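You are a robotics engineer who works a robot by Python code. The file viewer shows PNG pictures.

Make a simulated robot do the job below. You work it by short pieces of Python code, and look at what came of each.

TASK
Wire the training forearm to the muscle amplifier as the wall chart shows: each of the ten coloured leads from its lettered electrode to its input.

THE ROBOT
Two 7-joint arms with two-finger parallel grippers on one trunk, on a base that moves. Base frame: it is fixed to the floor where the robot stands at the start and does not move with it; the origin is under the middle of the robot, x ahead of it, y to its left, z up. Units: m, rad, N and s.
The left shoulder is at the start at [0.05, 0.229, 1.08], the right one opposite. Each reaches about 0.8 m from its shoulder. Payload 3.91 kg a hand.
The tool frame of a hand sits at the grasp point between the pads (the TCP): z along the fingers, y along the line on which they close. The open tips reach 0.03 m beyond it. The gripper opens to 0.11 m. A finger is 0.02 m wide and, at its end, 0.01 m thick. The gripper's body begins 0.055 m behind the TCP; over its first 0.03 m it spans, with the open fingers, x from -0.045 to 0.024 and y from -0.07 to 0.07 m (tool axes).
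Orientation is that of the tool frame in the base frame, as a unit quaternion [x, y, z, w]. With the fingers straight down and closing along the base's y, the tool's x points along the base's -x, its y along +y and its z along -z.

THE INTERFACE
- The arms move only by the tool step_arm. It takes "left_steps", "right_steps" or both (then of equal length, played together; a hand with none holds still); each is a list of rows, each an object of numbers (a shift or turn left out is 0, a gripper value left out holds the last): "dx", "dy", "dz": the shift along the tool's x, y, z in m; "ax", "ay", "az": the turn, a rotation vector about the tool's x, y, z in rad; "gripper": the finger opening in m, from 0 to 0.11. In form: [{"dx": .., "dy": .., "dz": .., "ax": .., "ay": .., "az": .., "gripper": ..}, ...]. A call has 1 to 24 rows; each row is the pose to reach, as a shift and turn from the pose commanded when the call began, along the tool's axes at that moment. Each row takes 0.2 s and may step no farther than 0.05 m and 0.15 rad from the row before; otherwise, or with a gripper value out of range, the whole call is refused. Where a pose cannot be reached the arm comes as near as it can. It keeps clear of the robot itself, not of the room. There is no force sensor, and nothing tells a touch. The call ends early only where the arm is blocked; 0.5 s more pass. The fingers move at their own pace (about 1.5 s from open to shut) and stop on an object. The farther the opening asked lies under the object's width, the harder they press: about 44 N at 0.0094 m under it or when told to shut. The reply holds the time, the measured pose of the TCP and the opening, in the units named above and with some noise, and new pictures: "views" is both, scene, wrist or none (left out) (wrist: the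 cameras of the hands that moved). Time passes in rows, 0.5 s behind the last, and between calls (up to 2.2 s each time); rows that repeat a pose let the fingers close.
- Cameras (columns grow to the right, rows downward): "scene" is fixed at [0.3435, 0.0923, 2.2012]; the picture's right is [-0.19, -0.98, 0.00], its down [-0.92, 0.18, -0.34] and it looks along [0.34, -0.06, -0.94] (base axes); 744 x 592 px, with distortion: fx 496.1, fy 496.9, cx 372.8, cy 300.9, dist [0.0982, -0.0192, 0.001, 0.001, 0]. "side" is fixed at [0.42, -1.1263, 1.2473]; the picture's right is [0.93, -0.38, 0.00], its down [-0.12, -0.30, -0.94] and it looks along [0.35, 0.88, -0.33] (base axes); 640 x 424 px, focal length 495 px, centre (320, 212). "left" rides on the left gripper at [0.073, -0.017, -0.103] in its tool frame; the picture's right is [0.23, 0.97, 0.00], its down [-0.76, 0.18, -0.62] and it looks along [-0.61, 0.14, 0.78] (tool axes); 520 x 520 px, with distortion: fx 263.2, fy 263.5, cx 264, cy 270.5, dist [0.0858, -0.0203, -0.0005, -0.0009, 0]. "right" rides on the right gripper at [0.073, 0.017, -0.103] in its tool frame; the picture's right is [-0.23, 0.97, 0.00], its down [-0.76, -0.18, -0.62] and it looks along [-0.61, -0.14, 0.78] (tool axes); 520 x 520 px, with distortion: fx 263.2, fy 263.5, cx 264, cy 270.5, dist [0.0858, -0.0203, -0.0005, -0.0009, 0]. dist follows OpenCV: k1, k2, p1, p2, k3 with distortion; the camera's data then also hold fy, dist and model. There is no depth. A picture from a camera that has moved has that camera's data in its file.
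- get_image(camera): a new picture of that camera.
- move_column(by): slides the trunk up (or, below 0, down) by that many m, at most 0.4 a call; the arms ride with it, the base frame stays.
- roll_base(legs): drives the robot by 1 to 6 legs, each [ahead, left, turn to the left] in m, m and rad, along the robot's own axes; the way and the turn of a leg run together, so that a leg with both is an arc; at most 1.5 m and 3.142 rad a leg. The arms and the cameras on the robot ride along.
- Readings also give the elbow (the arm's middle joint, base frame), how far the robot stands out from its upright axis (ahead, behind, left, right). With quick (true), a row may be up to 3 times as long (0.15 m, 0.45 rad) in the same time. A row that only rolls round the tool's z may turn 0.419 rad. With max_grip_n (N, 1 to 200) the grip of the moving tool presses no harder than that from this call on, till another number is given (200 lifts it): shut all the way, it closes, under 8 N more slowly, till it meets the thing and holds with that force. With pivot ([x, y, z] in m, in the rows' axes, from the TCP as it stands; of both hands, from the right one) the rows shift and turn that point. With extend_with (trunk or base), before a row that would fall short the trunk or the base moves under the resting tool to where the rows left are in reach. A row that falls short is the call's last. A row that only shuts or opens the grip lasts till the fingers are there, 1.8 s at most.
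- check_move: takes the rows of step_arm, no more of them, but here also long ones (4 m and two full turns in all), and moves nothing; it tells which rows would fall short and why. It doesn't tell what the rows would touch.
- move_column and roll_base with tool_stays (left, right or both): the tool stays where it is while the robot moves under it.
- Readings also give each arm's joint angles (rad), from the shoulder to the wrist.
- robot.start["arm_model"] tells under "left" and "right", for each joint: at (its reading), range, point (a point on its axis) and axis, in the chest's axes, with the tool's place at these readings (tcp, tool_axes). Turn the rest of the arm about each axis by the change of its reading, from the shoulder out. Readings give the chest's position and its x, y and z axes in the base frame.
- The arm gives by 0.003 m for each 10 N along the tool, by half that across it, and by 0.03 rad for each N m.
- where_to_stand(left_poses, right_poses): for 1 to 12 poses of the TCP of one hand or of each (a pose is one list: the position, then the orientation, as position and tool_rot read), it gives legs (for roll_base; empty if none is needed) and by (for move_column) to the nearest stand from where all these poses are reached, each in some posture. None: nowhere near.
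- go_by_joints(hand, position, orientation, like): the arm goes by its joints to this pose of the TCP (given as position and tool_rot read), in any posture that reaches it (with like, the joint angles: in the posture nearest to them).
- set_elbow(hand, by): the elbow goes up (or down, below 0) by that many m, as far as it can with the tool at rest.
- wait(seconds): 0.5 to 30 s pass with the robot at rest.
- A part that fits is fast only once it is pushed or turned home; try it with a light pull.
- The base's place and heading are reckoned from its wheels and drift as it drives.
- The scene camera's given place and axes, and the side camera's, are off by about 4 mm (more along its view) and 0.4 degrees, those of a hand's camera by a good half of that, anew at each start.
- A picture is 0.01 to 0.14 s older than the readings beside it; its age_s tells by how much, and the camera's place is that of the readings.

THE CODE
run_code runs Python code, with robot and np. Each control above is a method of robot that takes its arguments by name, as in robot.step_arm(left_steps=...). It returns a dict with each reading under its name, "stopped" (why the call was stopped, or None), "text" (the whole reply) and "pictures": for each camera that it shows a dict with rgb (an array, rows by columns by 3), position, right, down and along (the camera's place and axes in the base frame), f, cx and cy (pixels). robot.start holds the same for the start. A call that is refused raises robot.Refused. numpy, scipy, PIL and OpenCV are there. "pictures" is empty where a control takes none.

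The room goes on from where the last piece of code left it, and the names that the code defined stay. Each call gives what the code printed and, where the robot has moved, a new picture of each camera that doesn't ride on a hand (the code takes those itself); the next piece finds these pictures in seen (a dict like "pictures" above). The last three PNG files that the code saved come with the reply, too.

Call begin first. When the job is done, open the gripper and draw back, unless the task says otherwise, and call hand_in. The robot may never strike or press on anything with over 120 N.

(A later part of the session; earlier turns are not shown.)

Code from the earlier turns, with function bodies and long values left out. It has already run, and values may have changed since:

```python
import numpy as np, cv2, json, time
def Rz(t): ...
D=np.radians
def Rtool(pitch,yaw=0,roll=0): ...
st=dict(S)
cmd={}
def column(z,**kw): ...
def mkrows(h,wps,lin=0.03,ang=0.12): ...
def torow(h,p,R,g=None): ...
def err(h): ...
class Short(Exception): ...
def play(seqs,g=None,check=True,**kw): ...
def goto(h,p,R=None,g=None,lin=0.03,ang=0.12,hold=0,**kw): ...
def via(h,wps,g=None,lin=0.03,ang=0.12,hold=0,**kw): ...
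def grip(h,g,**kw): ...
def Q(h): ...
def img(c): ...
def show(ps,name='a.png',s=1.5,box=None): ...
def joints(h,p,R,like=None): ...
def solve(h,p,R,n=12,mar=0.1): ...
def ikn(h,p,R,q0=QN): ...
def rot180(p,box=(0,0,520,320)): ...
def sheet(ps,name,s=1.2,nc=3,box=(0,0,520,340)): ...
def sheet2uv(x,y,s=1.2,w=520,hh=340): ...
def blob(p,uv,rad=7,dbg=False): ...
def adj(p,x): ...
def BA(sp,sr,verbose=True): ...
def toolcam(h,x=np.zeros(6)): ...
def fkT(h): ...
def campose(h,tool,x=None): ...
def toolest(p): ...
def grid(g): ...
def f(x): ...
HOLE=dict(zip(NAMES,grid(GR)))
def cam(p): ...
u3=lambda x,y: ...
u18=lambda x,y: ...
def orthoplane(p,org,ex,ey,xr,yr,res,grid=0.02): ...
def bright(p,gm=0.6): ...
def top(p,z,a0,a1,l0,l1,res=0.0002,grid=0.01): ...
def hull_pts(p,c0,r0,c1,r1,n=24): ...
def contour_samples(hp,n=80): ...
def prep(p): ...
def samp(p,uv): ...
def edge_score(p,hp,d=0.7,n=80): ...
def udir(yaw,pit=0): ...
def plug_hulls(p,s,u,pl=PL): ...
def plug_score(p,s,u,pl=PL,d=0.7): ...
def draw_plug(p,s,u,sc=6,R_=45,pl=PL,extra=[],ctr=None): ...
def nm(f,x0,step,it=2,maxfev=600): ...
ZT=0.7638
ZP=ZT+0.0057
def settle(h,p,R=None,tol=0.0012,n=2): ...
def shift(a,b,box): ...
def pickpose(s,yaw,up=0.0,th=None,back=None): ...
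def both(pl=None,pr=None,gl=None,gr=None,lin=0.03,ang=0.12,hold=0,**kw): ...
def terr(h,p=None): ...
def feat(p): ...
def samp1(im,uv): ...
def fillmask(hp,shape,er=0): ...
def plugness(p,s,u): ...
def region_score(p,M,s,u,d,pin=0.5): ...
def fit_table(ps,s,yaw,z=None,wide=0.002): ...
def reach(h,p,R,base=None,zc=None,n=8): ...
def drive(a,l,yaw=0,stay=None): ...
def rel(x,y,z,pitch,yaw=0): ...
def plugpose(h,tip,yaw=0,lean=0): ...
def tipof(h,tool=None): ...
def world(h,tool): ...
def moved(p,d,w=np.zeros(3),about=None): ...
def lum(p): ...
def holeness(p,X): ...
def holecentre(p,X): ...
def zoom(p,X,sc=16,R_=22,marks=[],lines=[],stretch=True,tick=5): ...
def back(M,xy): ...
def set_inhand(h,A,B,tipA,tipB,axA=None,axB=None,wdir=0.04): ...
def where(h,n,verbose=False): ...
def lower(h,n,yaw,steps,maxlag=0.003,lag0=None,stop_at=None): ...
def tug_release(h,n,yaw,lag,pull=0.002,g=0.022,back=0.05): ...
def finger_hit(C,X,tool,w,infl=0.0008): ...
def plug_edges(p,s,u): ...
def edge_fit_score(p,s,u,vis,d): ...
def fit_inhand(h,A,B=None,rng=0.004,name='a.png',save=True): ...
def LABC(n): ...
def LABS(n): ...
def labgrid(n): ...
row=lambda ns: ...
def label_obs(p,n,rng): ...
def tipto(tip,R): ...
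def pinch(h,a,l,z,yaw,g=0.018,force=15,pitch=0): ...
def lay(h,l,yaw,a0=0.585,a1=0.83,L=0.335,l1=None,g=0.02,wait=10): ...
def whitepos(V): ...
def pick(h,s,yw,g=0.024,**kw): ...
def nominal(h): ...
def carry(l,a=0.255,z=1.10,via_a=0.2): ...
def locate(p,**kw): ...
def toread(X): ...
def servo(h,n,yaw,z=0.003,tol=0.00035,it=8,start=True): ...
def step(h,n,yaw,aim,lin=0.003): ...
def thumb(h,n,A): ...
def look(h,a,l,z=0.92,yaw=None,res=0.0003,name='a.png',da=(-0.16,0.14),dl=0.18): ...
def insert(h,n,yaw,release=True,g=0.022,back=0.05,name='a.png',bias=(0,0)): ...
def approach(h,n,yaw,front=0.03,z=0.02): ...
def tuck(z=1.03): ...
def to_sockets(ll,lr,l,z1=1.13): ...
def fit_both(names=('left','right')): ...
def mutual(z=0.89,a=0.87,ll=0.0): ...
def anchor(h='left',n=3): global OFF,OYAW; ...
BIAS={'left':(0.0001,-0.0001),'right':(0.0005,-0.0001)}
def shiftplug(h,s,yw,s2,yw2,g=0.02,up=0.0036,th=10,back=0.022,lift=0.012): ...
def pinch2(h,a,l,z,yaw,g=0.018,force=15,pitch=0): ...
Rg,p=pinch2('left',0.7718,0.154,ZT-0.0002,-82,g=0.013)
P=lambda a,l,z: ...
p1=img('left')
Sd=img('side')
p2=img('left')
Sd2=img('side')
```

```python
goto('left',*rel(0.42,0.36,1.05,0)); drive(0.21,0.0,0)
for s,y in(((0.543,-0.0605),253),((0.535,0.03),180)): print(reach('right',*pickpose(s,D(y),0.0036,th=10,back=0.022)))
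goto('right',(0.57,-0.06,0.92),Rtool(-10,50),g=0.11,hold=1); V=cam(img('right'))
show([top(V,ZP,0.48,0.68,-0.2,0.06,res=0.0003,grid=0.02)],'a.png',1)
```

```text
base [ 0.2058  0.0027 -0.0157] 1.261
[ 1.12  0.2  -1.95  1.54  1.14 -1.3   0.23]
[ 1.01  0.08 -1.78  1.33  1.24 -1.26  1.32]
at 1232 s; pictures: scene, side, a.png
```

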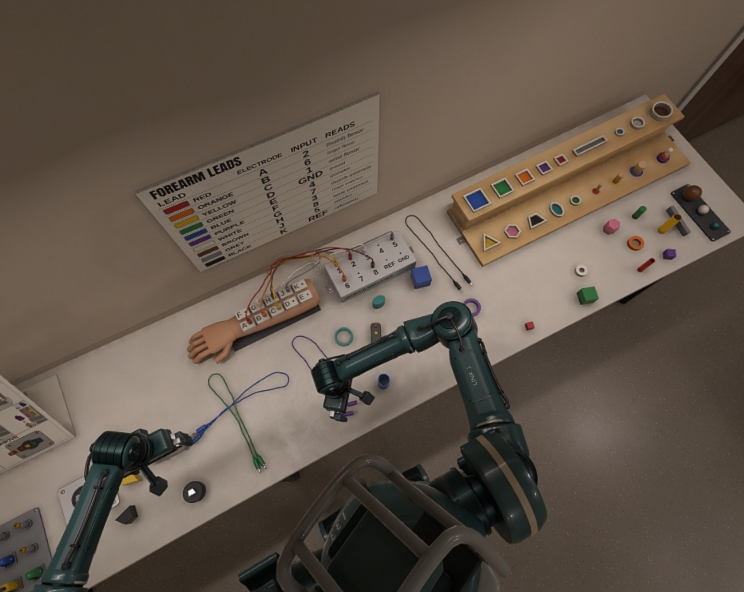

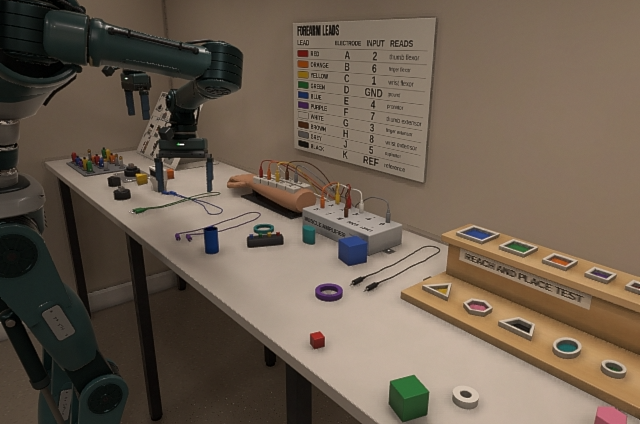

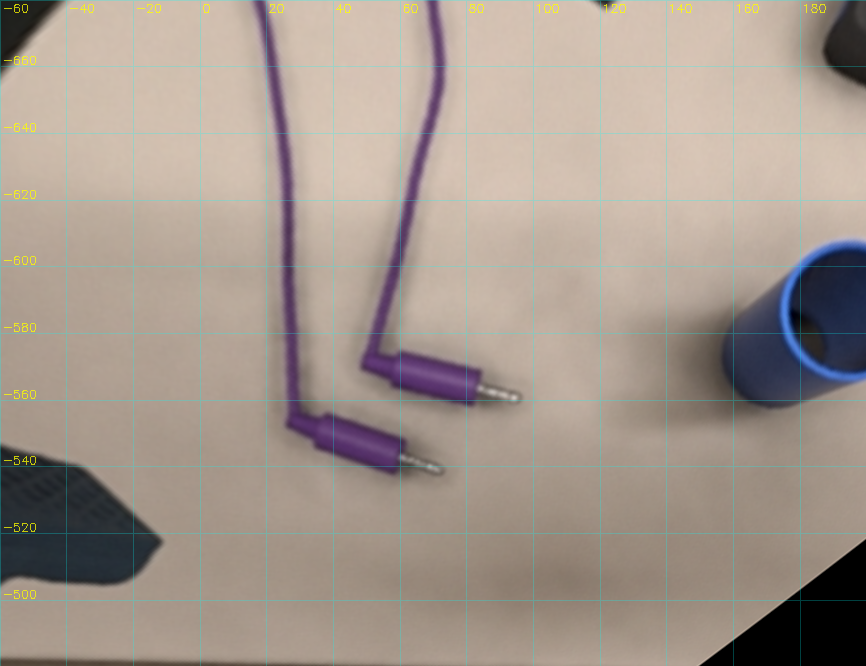

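```python
A1=shiftplug('right',(0.543,-0.0595),D(253),(0.533,0.03),D(180),g=0.017)
goto('right',(0.57,-0.04,0.92),Rtool(-10,40),g=0.11,hold=1); V=cam(img('right'))
show([top(V,ZP,0.48,0.68,-0.2,0.08,res=0.0003,grid=0.02)],'a.png',1); show([rot180(A1)],'b.png',1.3)
```

```text
fit [ 0.5433 -0.0591  0.7695] 251.68398726787746 1.3589200973510742
w 0.0109
at 1246 s; pictures: scene, side, a.png, b.png
```

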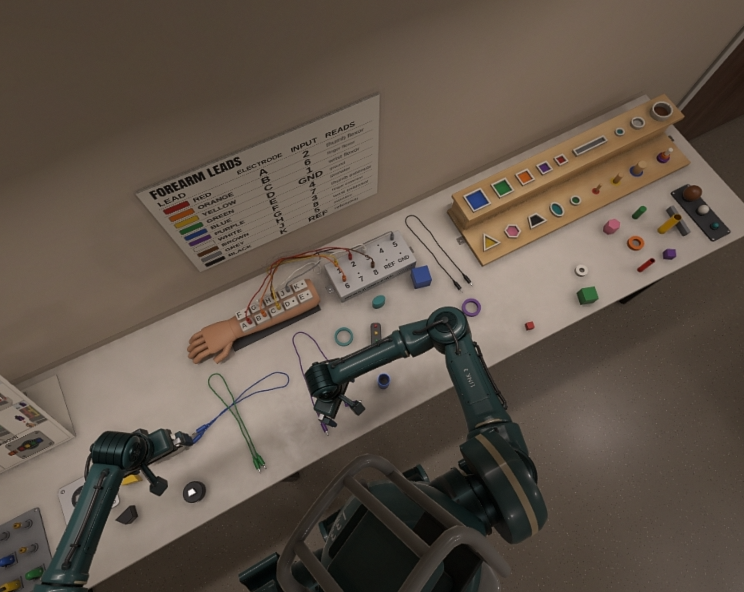

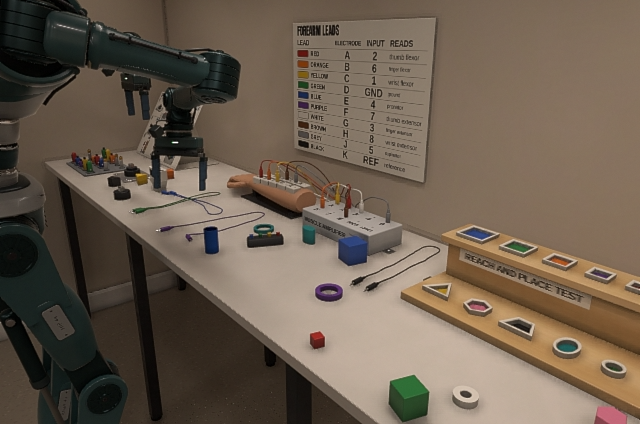

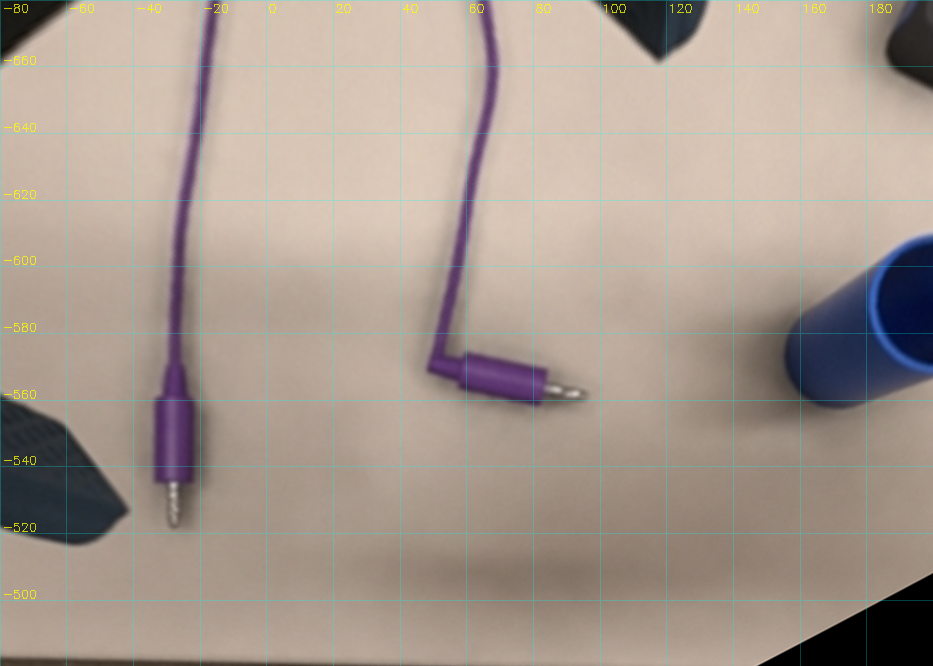

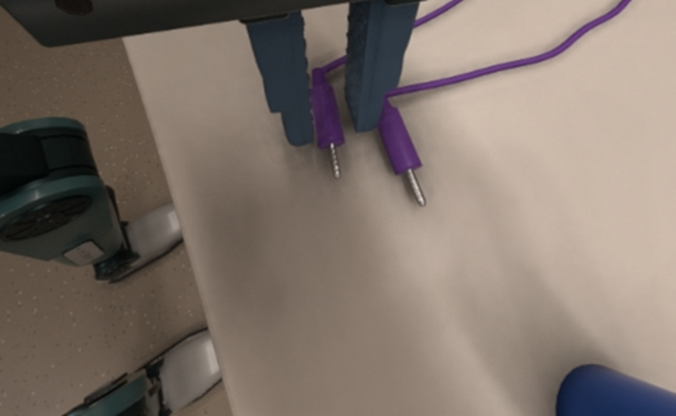

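```python
A1=shiftplug('right',(0.5635,-0.083),D(259),(0.54,-0.022),D(180),g=0.019)
goto('right',(0.58,-0.06,0.93),Rtool(-10,0),g=0.11); goto('right',(0.60,-0.31,1.0),Rtool(0,0))
V=look('left',0.62,0.02)
```

```text
fit [ 0.5623 -0.0818  0.7695] 252.60110480688678 1.2773816585540771
w 0.0109
at 1269 s; pictures: scene, side, a.png
```

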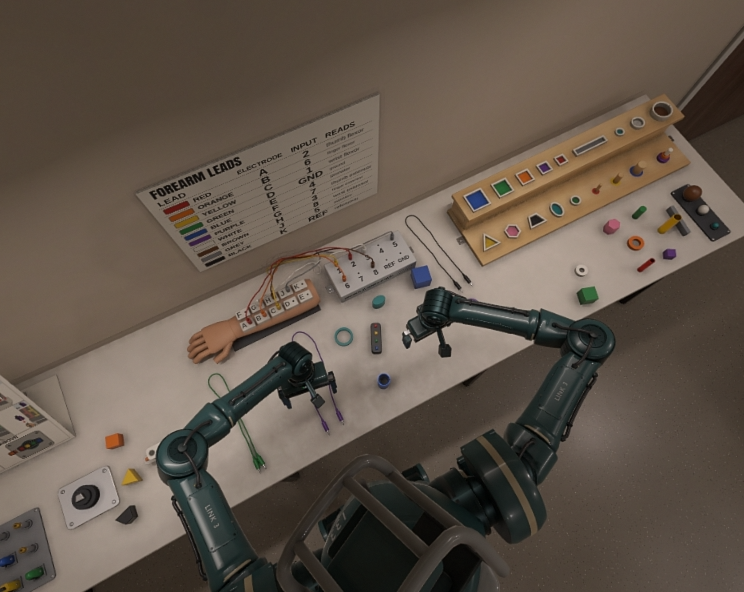

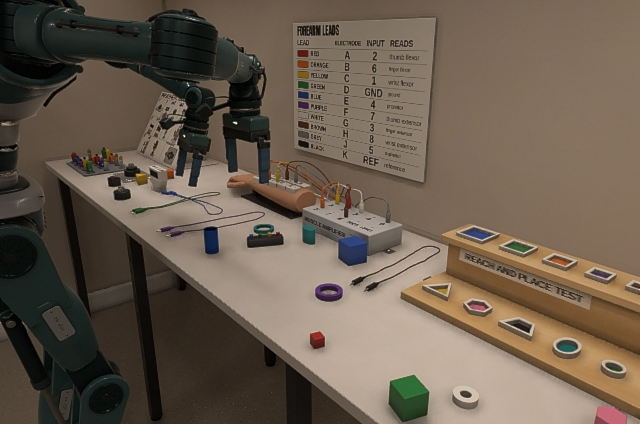

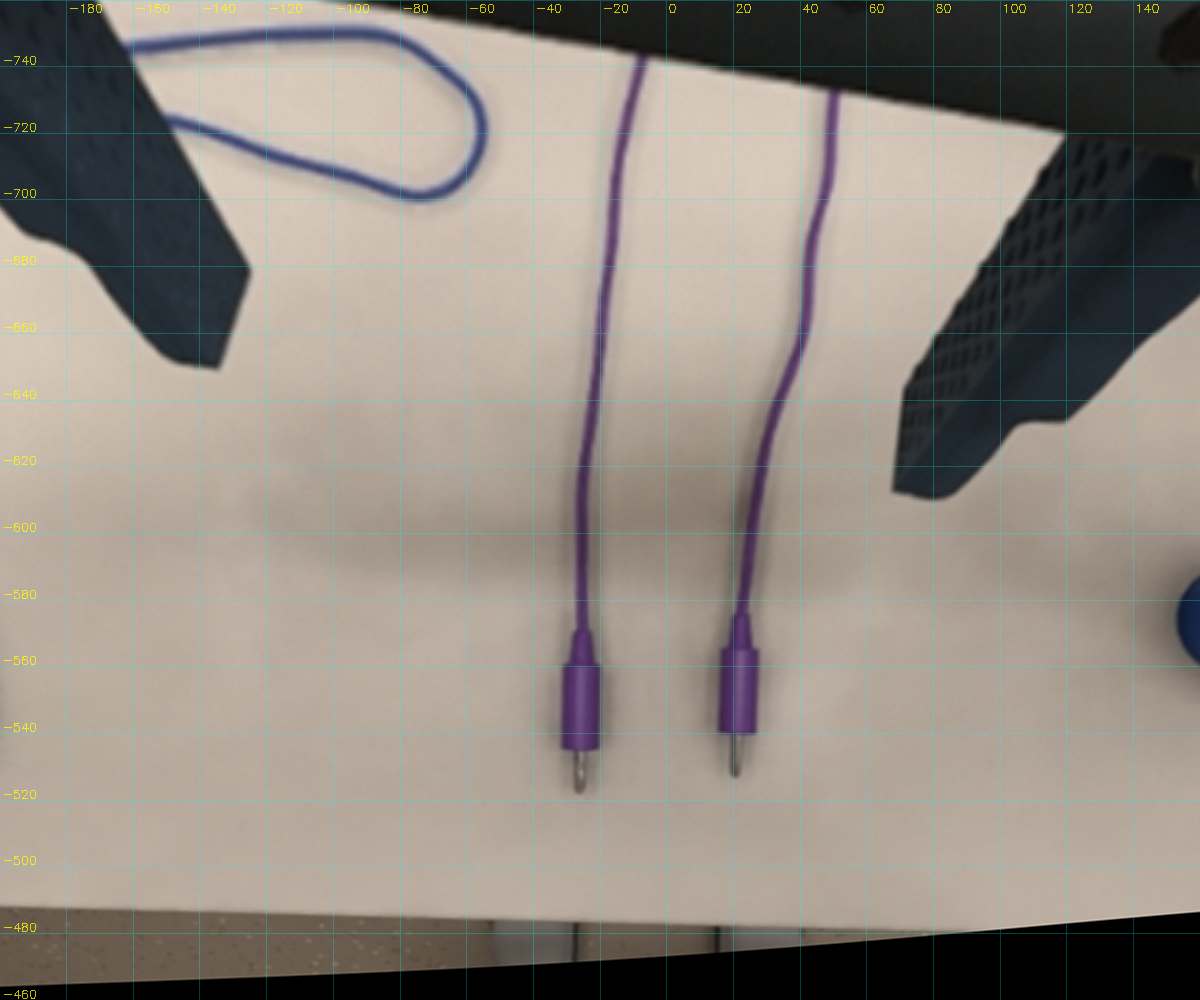

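```python
for yw in(-55,-65,-75):
    for b in((0.255,-0.085,0),(0.255,0.0,0)):
        print(yw,b,reach('left',*plugpose('left',toread(HOLE['F'])+[0,0,-0.02],yw),base=b,zc=1.24))
pick('left',(0.535,0.026),D(179),name='b.png')
via('left',[((0.62,0.06,0.87),Rtool(-35,0)),((0.74,0.19,0.93),Rtool(0,0))],lin=0.02)
goto('right',(0.58,-0.025,0.87),Rtool(-25,10),g=0.11,hold=2); V=cam(img('right'))
show([top(V,ZP,0.48,0.68,-0.15,0.09,res=0.0003,grid=0.02)],'a.png',1)
```

```text
-55 (0.255, -0.085, 0) [ 1.07  0.34 -1.16  0.55  1.77 -0.89 -1.09]
-55 (0.255, 0.0, 0) [ 1.07  0.21 -1.19  0.57  1.65 -0.81 -0.9 ]
-65 (0.255, -0.085, 0) None
-65 (0.255, 0.0, 0) None
-75 (0.255, -0.085, 0) None
-75 (0.255, 0.0, 0) None
fit1 [0.5352 0.0271 0.7695] 177.9446169535205 1.3306056261062622
fit2 [0.5355 0.0255 0.7695] 180.27454978308023 1.3479024171829224 e [0.0004 0.0006 0.0013]
  up -0.0018 err [-0.0088 -0.5193  0.8909] [ 1.1502 -2.1465]
width 0.0103 0.0103 in hand (array([0.0047, 0.    , 0.0356]), array([0.6428, 0.    , 0.766 ]))
at 1287 s; pictures: scene, side, b.png, a.png
```

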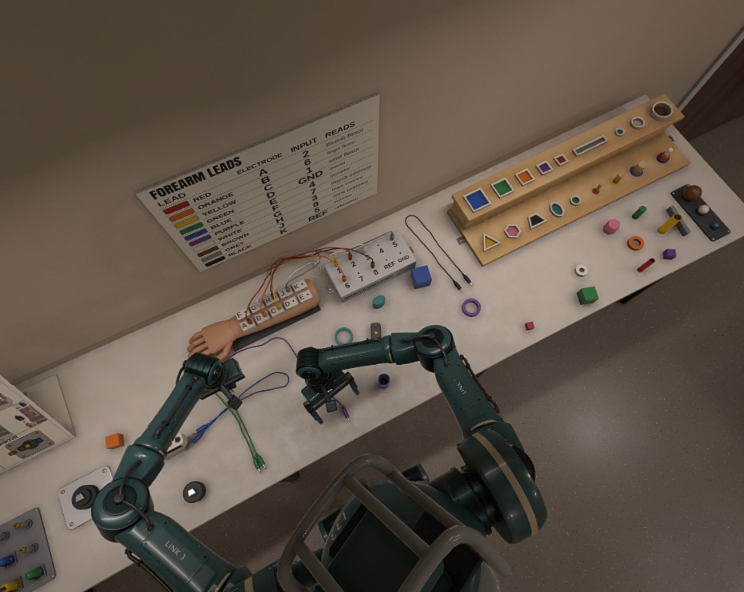

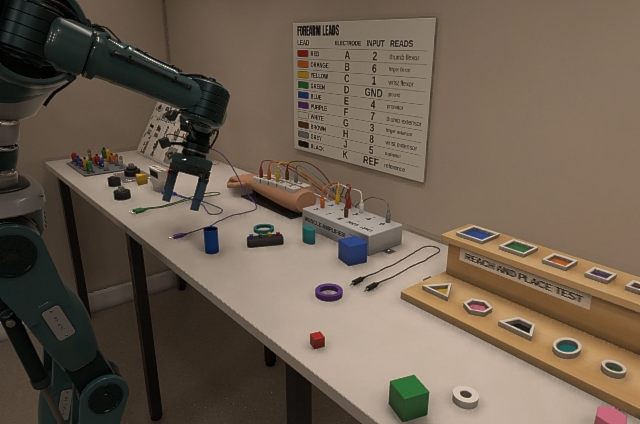

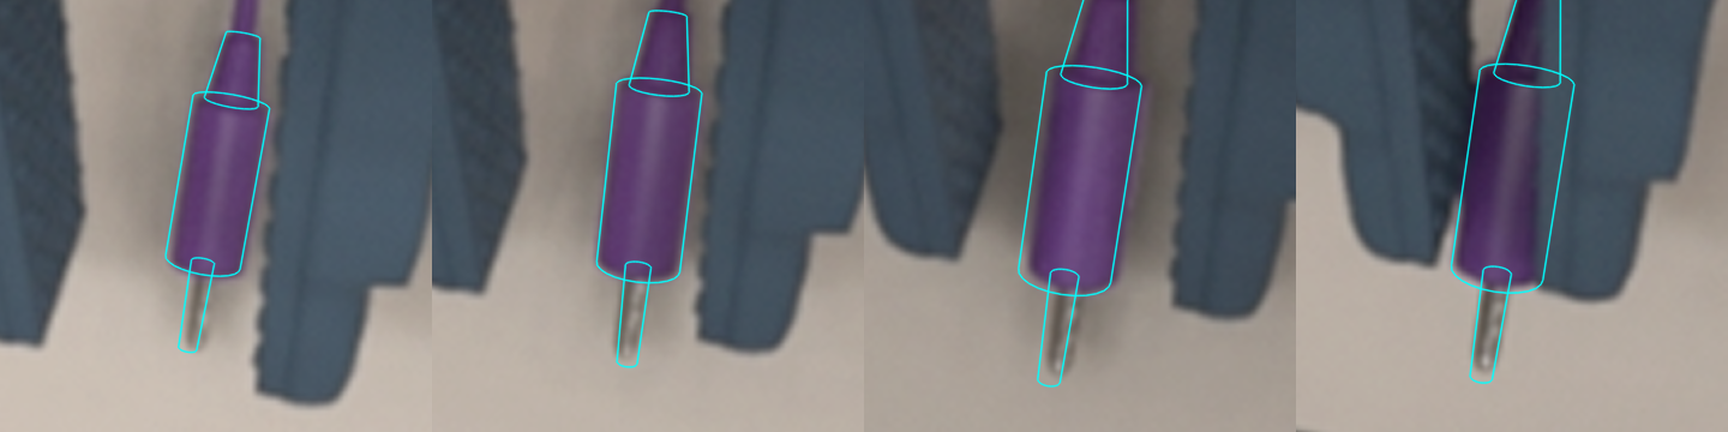

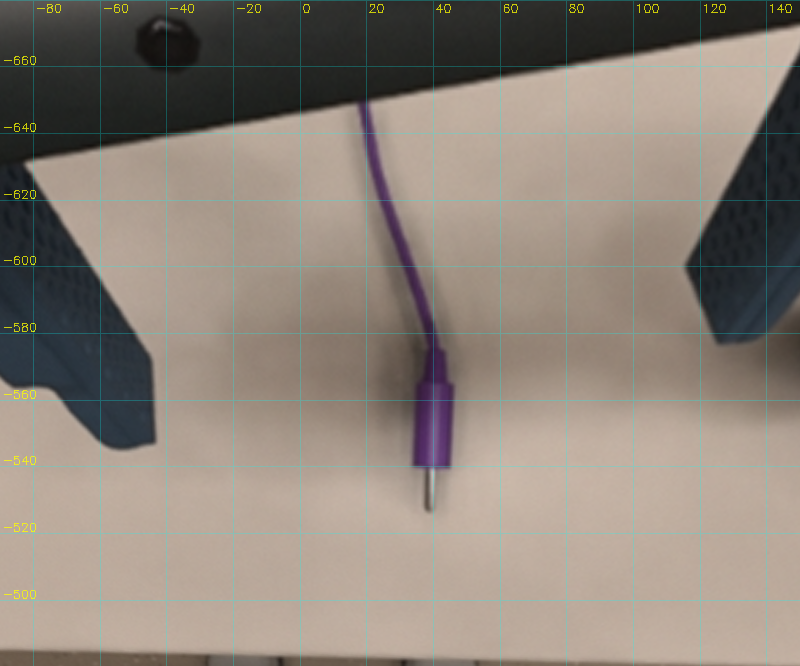

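```python
pick('right',(0.5395,-0.0395),D(178),back=0.015,name='b.png')
goto('right',(0.58,-0.06,0.93),Rtool(-15,5),lin=0.02)
both(((0.72,0.19,1.08),Rtool(20,0)),((0.64,-0.10,1.08),Rtool(20,0)),lin=0.02)
print(st['left_width'],st['right_width'])
for yw in(-60,-65,-70):
    for b in((0.255,-0.085,0),(0.25,-0.085,-20),(0.24,-0.05,-30),(0.24,-0.0,-30)):
        for zc in(1.24,1.17):
            print(yw,b,zc,reach('left',*plugpose('left',toread(HOLE['F'])+[0,0,-0.02],yw),base=b,zc=zc,n=4))
```

```text
fit1 [ 0.542  -0.0407  0.7695] 178.46470888911014 1.3050503730773926
fit2 [ 0.5417 -0.0416  0.7695] 178.01817395928677 1.3804380893707275 e [ 0.0022 -0.0025  0.0001]
  up -0.002 err [ 0.2436 -1.5722 -0.0434] [-1.2756 -2.2947]
width 0.0101 0.0101 in hand (array([0.004 , 0.    , 0.0348]), array([0.6428, 0.    , 0.766 ]))
0.0103 0.0099
-60 (0.255, -0.085, 0) 1.24 [ 1.12  0.27 -1.25  0.39  1.94 -0.92 -1.3 ]
-60 (0.255, -0.085, 0) 1.17 [ 1.2   0.45 -1.33  0.74  1.88 -0.93 -1.02]
-60 (0.25, -0.085, -20) 1.24 [ 0.99  0.99 -1.41  1.06  2.13 -0.64 -1.08]
-60 (0.25, -0.085, -20) 1.17 [ 1.15  1.1  -1.48  1.23  2.04 -0.7  -0.89]
-60 (0.24, -0.05, -30) 1.24 [ 0.94  1.2  -1.48  1.21  2.24 -0.51 -1.05]
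-60 (0.24, -0.05, -30) 1.17 [ 1.13  1.31 -1.54  1.37  2.09 -0.59 -0.84]
-60 (0.24, -0.0, -30) 1.24 [ 1.01  1.12 -1.54  1.24  2.08 -0.46 -0.84]
-60 (0.24, -0.0, -30) 1.17 [ 1.17  1.23 -1.57  1.4   1.92 -0.56 -0.63]
-65 (0.255, -0.085, 0) 1.24 None
-65 (0.255, -0.085, 0) 1.17 [ 1.21  0.39 -1.29  0.61  1.92 -1.02 -1.18]
-65 (0.25, -0.085, -20) 1.24 [ 0.97  0.95 -1.35  0.98  2.16 -0.75 -1.21]
-65 (0.25, -0.085, -20) 1.17 [ 1.14  1.07 -1.44  1.16  2.1  -0.79 -1.04]
-65 (0.24, -0.05, -30) 1.24 [ 0.92  1.17 -1.43  1.14  2.3  -0.6  -1.2 ]
-65 (0.24, -0.05, -30) 1.17 [ 1.12  1.29 -1.51  1.3   2.18 -0.67 -1.  ]
-65 (0.24, -0.0, -30) 1.24 [ 0.98  1.1  -1.47  1.17  2.16 -0.55 -1.02]
-65 (0.24, -0.0, -30) 1.17 [ 1.15  1.21 -1.53  1.34  2.03 -0.63 -0.82]
-70 (0.255, -0.085, 0) 1.24 None
-70 (0.255, -0.085, 0) 1.17 [ 1.24  0.3  -1.26  0.4   1.96 -1.13 -1.37]
-70 (0.25, -0.085, -20) 1.24 [ 0.97  0.91 -1.31  0.89  2.18 -0.85 -1.33]
-70 (0.25, -0.085, -20) 1.17 [ 1.12  1.04 -1.4   1.08  2.14 -0.88 -1.16]
-70 (0.24, -0.05, -30) 1.24 [ 0.91  1.14 -1.39  1.06  2.33 -0.7  -1.32]
-70 (0.24, -0.05, -30) 1.17 [ 1.1   1.26 -1.48  1.24  2.23 -0.75 -1.13]
-70 (0.24, -0.0, -30) 1.24 [ 0.96  1.07 -1.42  1.1   2.21 -0.65 -1.16]
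-70 (0.24, -0.0, -30) 1.17 [ 1.13  1.19 -1.48  1.27  2.11 -0.71 -0.98]
at 1302 s; pictures: scene, side, b.png
```

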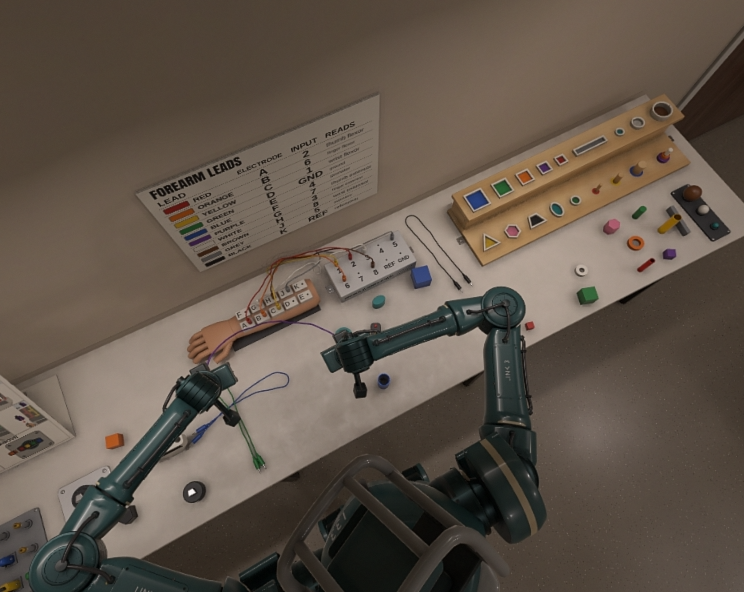

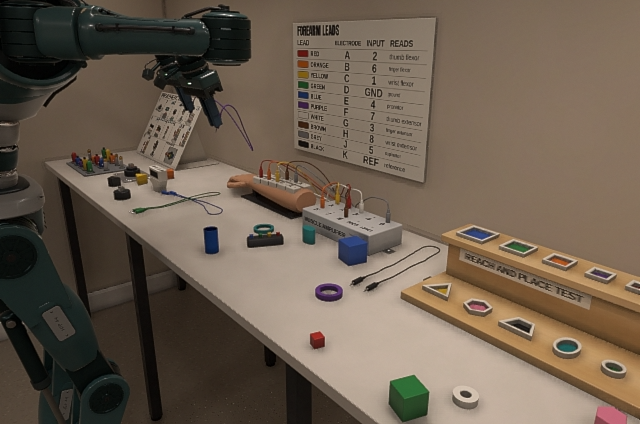

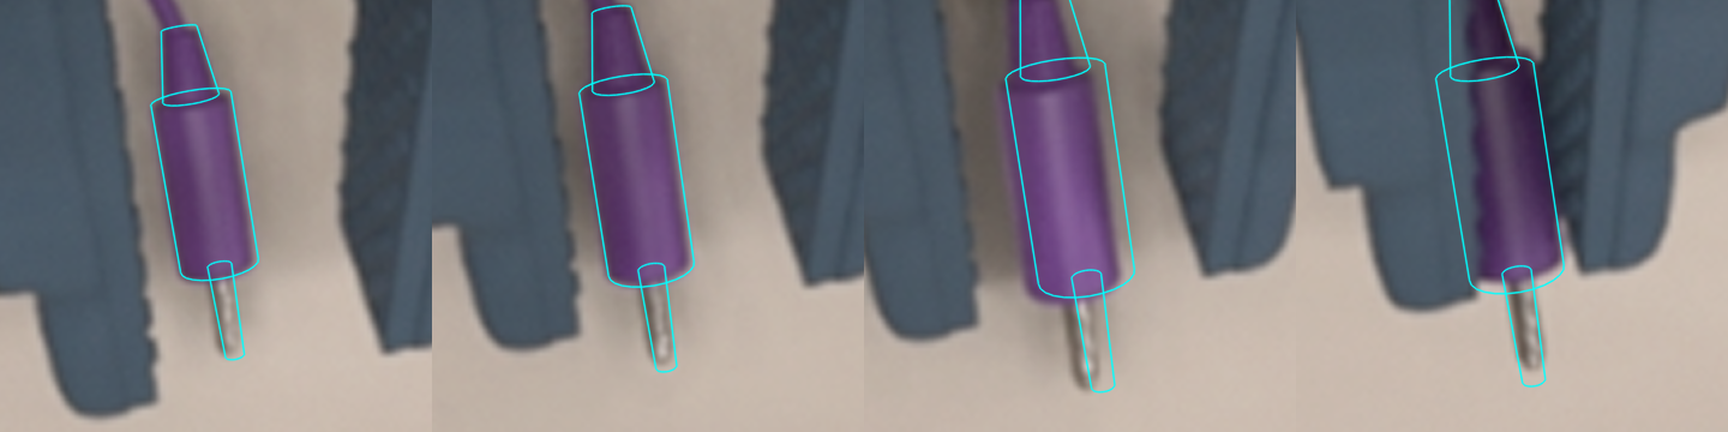

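```python
to_sockets(0.09,-0.256,l=-0.085)
V=mutual(ll=0.06,a=0.858)
```

```text
base [ 0.2007 -0.086  -0.0157] 1.26
base [ 0.254  -0.0857 -0.0107] 1.2588
OFF [ 0.0008 -0.0126  0.    ] 0.02980746039848486
  locate left LC LD LE LH LJ LK L1 L6 L7 D E K 7 res 0.43 corr [-0.  -0.   0.1 -0.1  0.6  0.3]
  locate right LE L2 L6 D E 7 res 0.30 corr [ 0.  -1.6 -0.1  2.1 -0.9 -1.6]
  in hand [ 2.9117  0.3229 37.5731] angle 40.4 0.5 tip change [-1.6734  0.4533 -0.0763] score 455
   left finger clearance 2.3, grip depth 4.0
  in hand [ 1.6627 -0.3748 36.6523] angle 41.9 -0.5 tip change [-1.9946 -0.497  -0.4798] score 427
   right finger clearance 0.5, grip depth 3.2
at 1319 s; pictures: scene, side, b.png, a.png
```

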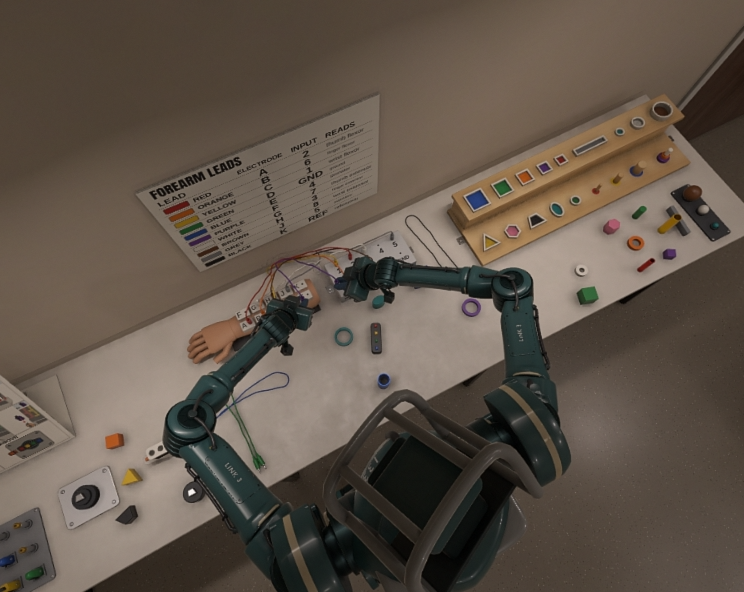

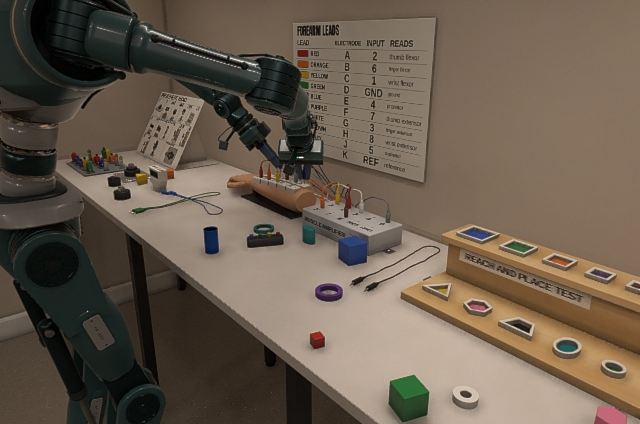

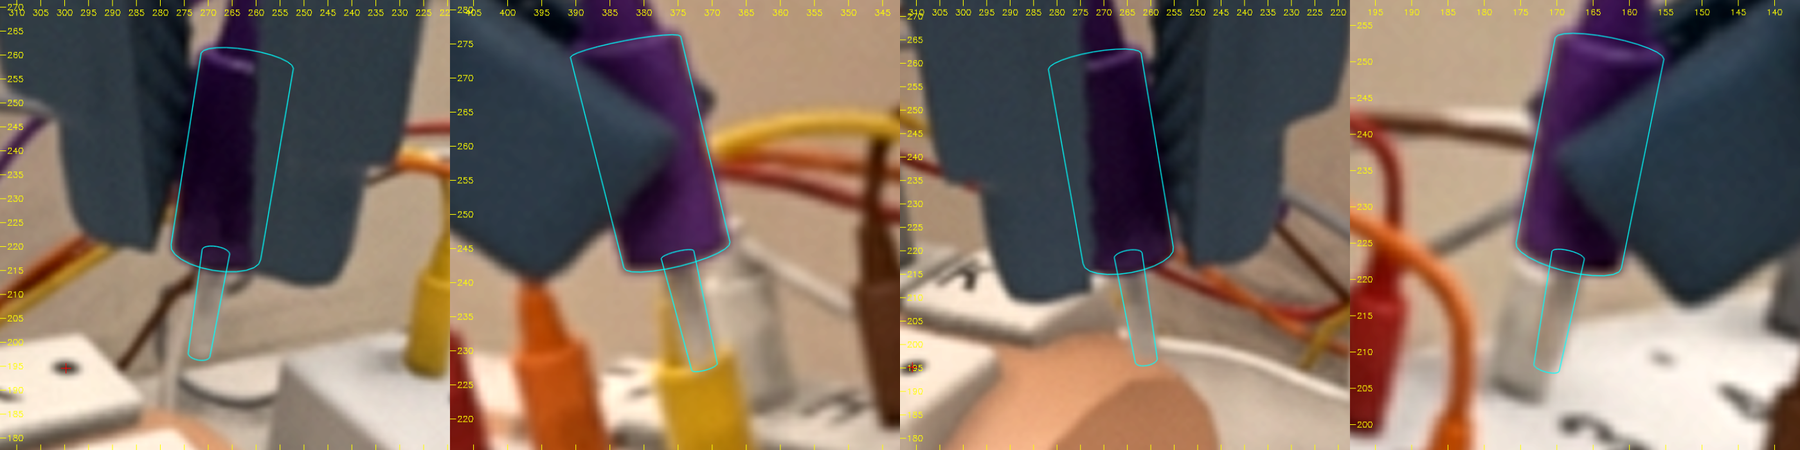

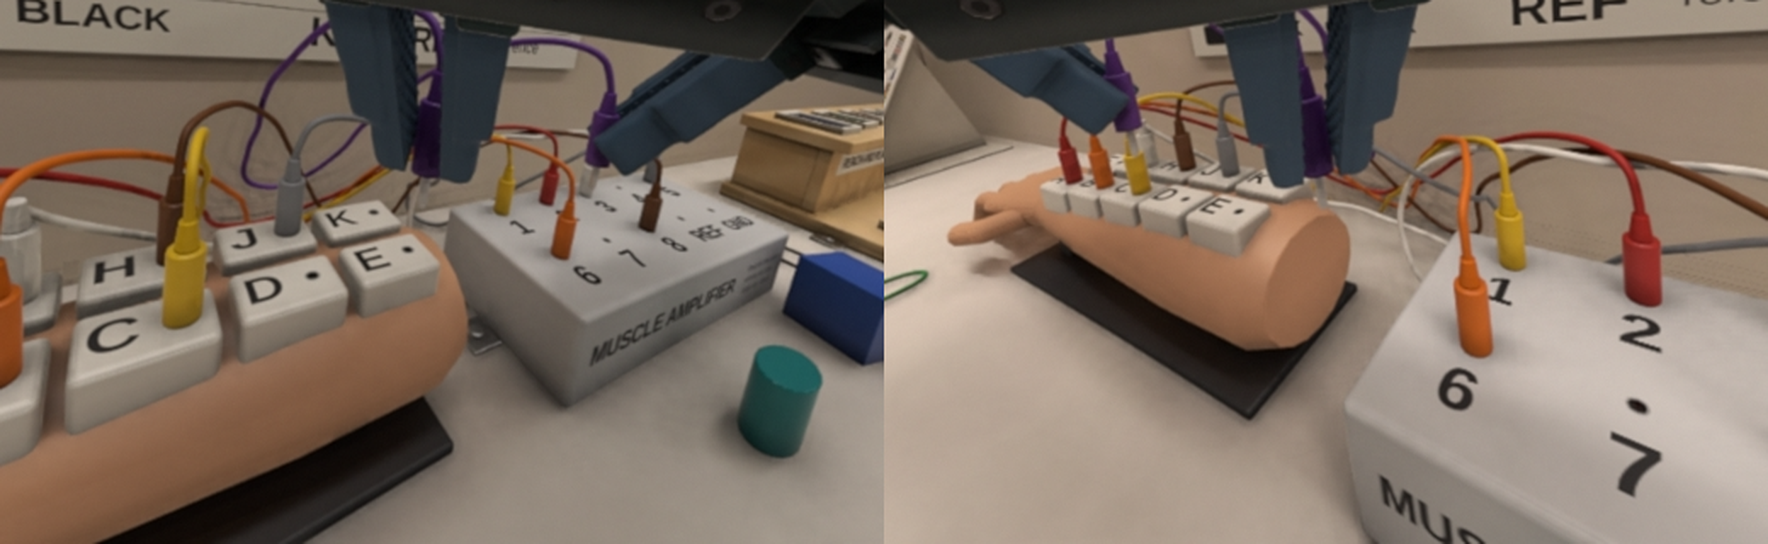

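```python
both(plugpose('left',(0.86,-0.04,0.94),-30),plugpose('right',(0.855,-0.21,0.90),25),lin=0.012)
both(plugpose('left',(0.90,0.05,0.95),-30),plugpose('right',(0.86,-0.269,0.865),0),lin=0.015)
pr=approach('right','7',0)
insert('right','7',0,bias=BIAS['right'],name='b.png')
goto('right',(0.78,-0.28,0.96),Rtool(30,0),lin=0.015)
show([rot180(img('left')),rot180(img('right'))],'a.png',1.7)
```

```text
hover [1.2455 0.6303 5.1013] 10
  hover [ 0.4663 -0.1192  3.8676] 10
  hover [ 0.2682 -0.1198  3.0704] 10
  down [-0.5709  0.352   2.1278] lag [-1.0709  0.452   0.9278]
  down [ 0.1629 -0.6796  0.0089] lag [-0.3371 -0.5796  0.6089]
  down [ 0.2433 -0.2307 -0.6122] lag [-0.2567 -0.1307  1.3878]
  down [ 0.7848 -0.1072 -2.3715] lag [ 0.2848 -0.0072  0.8285]
  down [ 0.7509 -0.0882 -2.7598] lag [0.2509 0.0118 1.4402]
  push (depth/lag) -4.5/3.0 -8.0/2.5 -8.7/4.8 -9.0/6.0 -9.6/6.9 -11.9/6.1 -13.6/5.9 -13.9/7.1 -13.9/8.6 side [ 0.928  -0.0574]
  pulled: tip [  0.8273  -0.0663 -13.9746] lag [ 0.4519 -0.0222 -2.0439]
at 1338 s; pictures: scene, side, b.png, a.png
```

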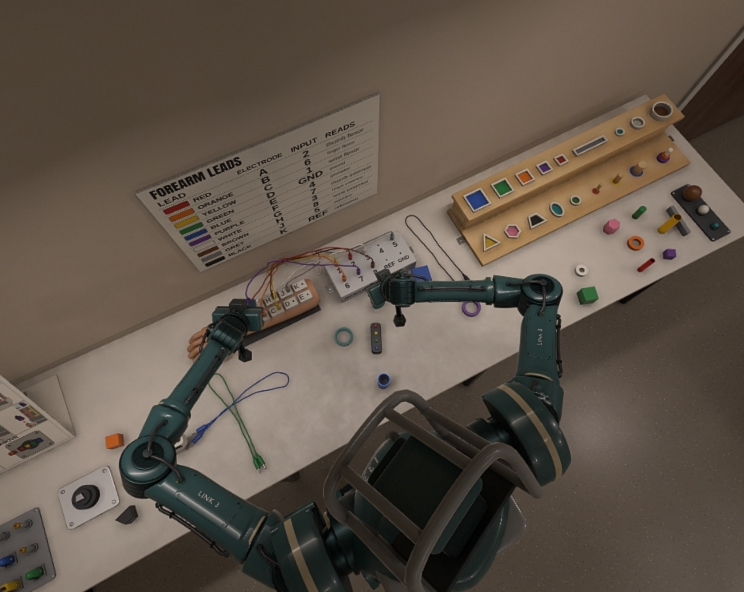

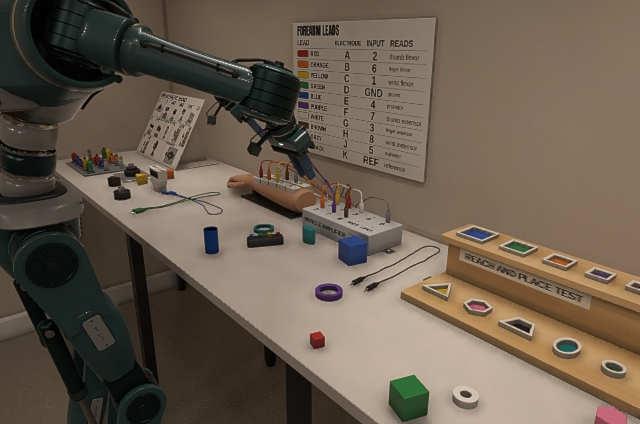

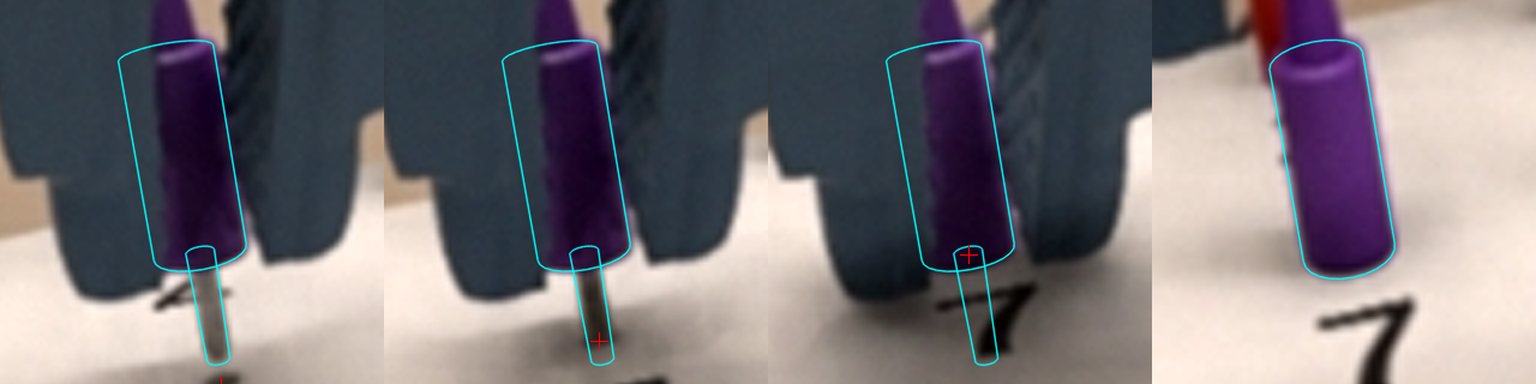

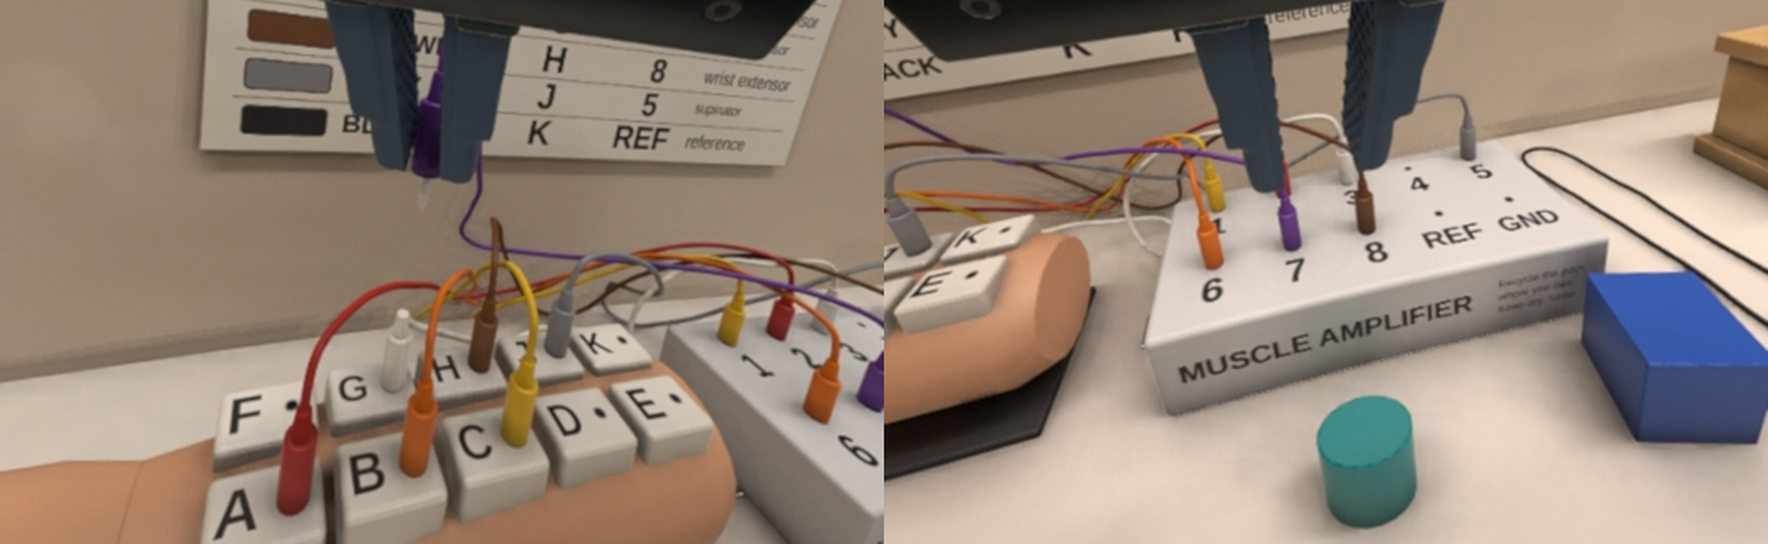

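```python
goto('right',*rel(0.40,-0.22,1.05,0),g=0.11)
drive(0.254,-0.0857,-20,stay='left')
anchor('left')
H=toread(HOLE['F']); d=Rz(D(-68))@np.array([-1.,0,0])
via('left',[plugpose('left',H+0.03*d+[0,0,0.10],-68)],lin=0.012,ang=0.08,hold=1); p1=img('left')
via('left',[plugpose('left',H+0.035*d+[0,0,0.03],-68),plugpose('left',H+0.015*d+[0,0,0.018],-68)],lin=0.01,hold=1); p2=img('left')
A=locate(cam(p2)); show([rot180(p1),rot180(p2)],'a.png',1.7); print(Q('left'))
```

```text
base [ 0.2545 -0.0886 -0.3587] 1.2618
OFF [ 0.0015 -0.0132  0.    ] 0.03166696209369254
  locate left LA LF LG E F res 0.08 corr [-0.1  0.3  0.3  1.1 -1.5  0.4]
[ 1.199  1.045 -1.737  1.042  2.484 -0.726 -1.377]
at 1349 s; pictures: scene, side, a.png
```

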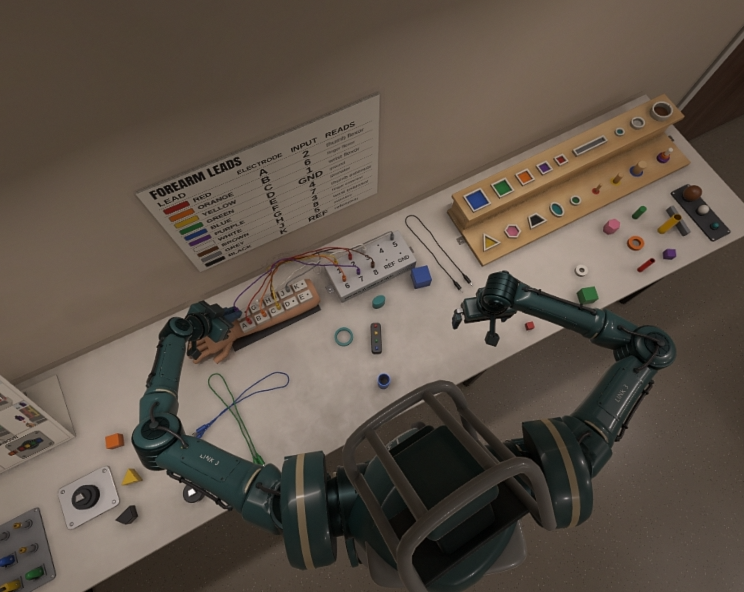

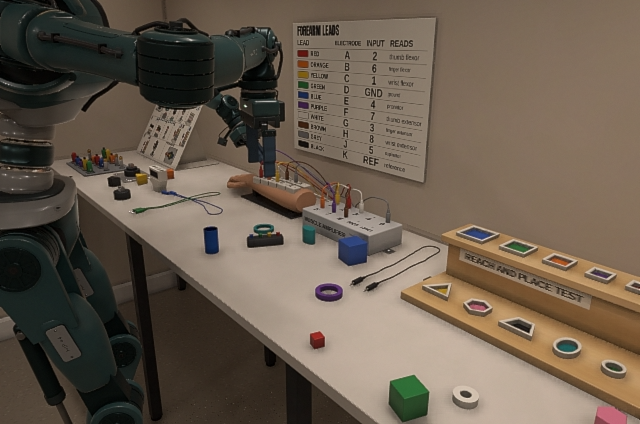

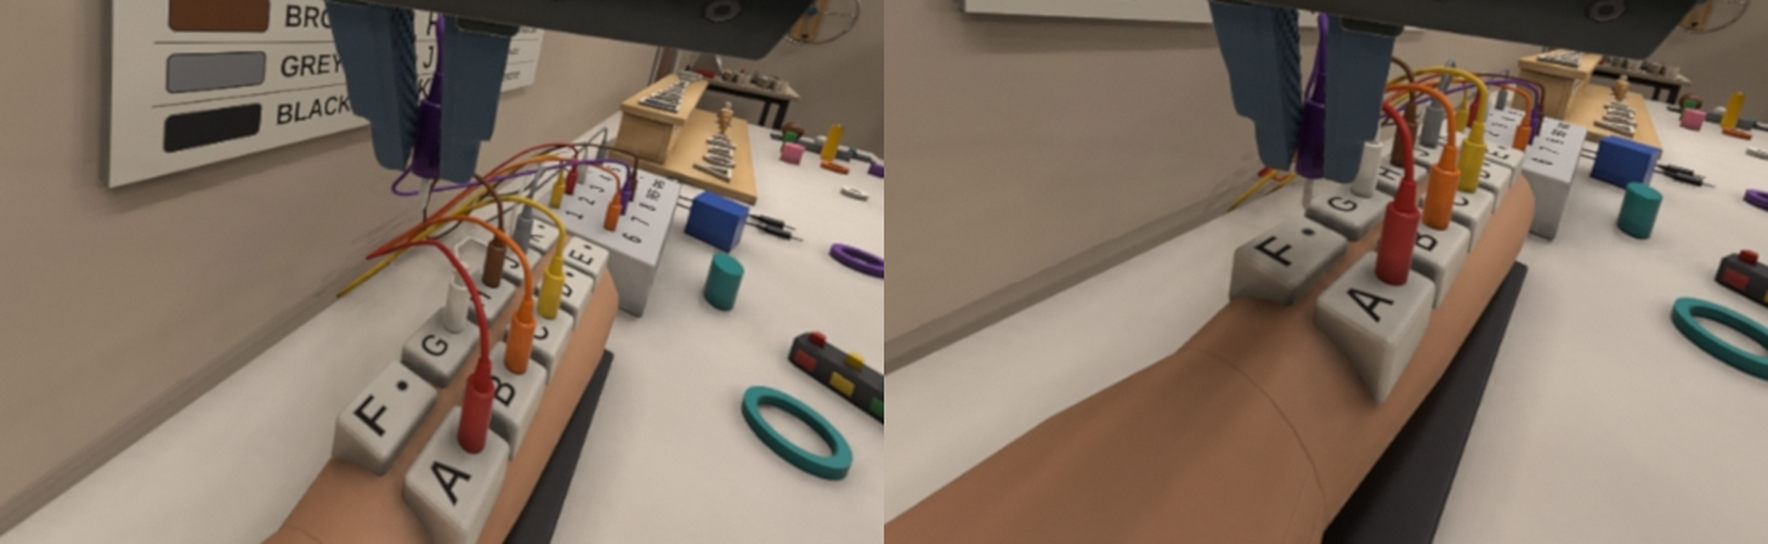

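```python
goto('left',*plugpose('left',H+[0,0,0.014],-68),lin=0.006,hold=1)
insert('left','F',-68,bias=BIAS['left'],name='b.png',g=0.02)
p1=img('left'); goto('left',cmd['left'][0]+[-0.02,0.03,0.06],lin=0.015)
show([rot180(p1),rot180(img('left'))],'a.png',1.7)
```

```text
hover [0.2982 0.3061 5.6518] 3
  hover [ 0.1379 -1.6503  3.5509] 4
  hover [ 0.1809 -0.4027  2.3532] 3
  down [-0.1286 -0.3089  1.8817] lag [-0.2286 -0.2089  0.6817]
  down [-0.3556  0.7027 -0.2603] lag [-0.4556  0.8027  0.3397]
  down [ 0.5081  0.5809 -0.9318] lag [0.4081 0.6809 1.0682]
  down [ 0.2316 -0.2842 -1.5148] lag [ 0.1316 -0.1842  1.6852]
  down [ 0.0511  0.3507 -2.6611] lag [-0.0489  0.4507  1.5389]
  push (depth/lag) -6.2/1.3 -7.2/3.3 -8.4/5.1 -9.3/5.7 -12.6/3.9 -14.3/3.7 -14.4/5.1 side [ 0.4741 -1.014 ]
  pulled: tip [  0.6726  -1.5102 -14.77  ] lag [ 0.6471 -1.6855 -2.3394]
at 1363 s; pictures: scene, side, b.png, a.png
```

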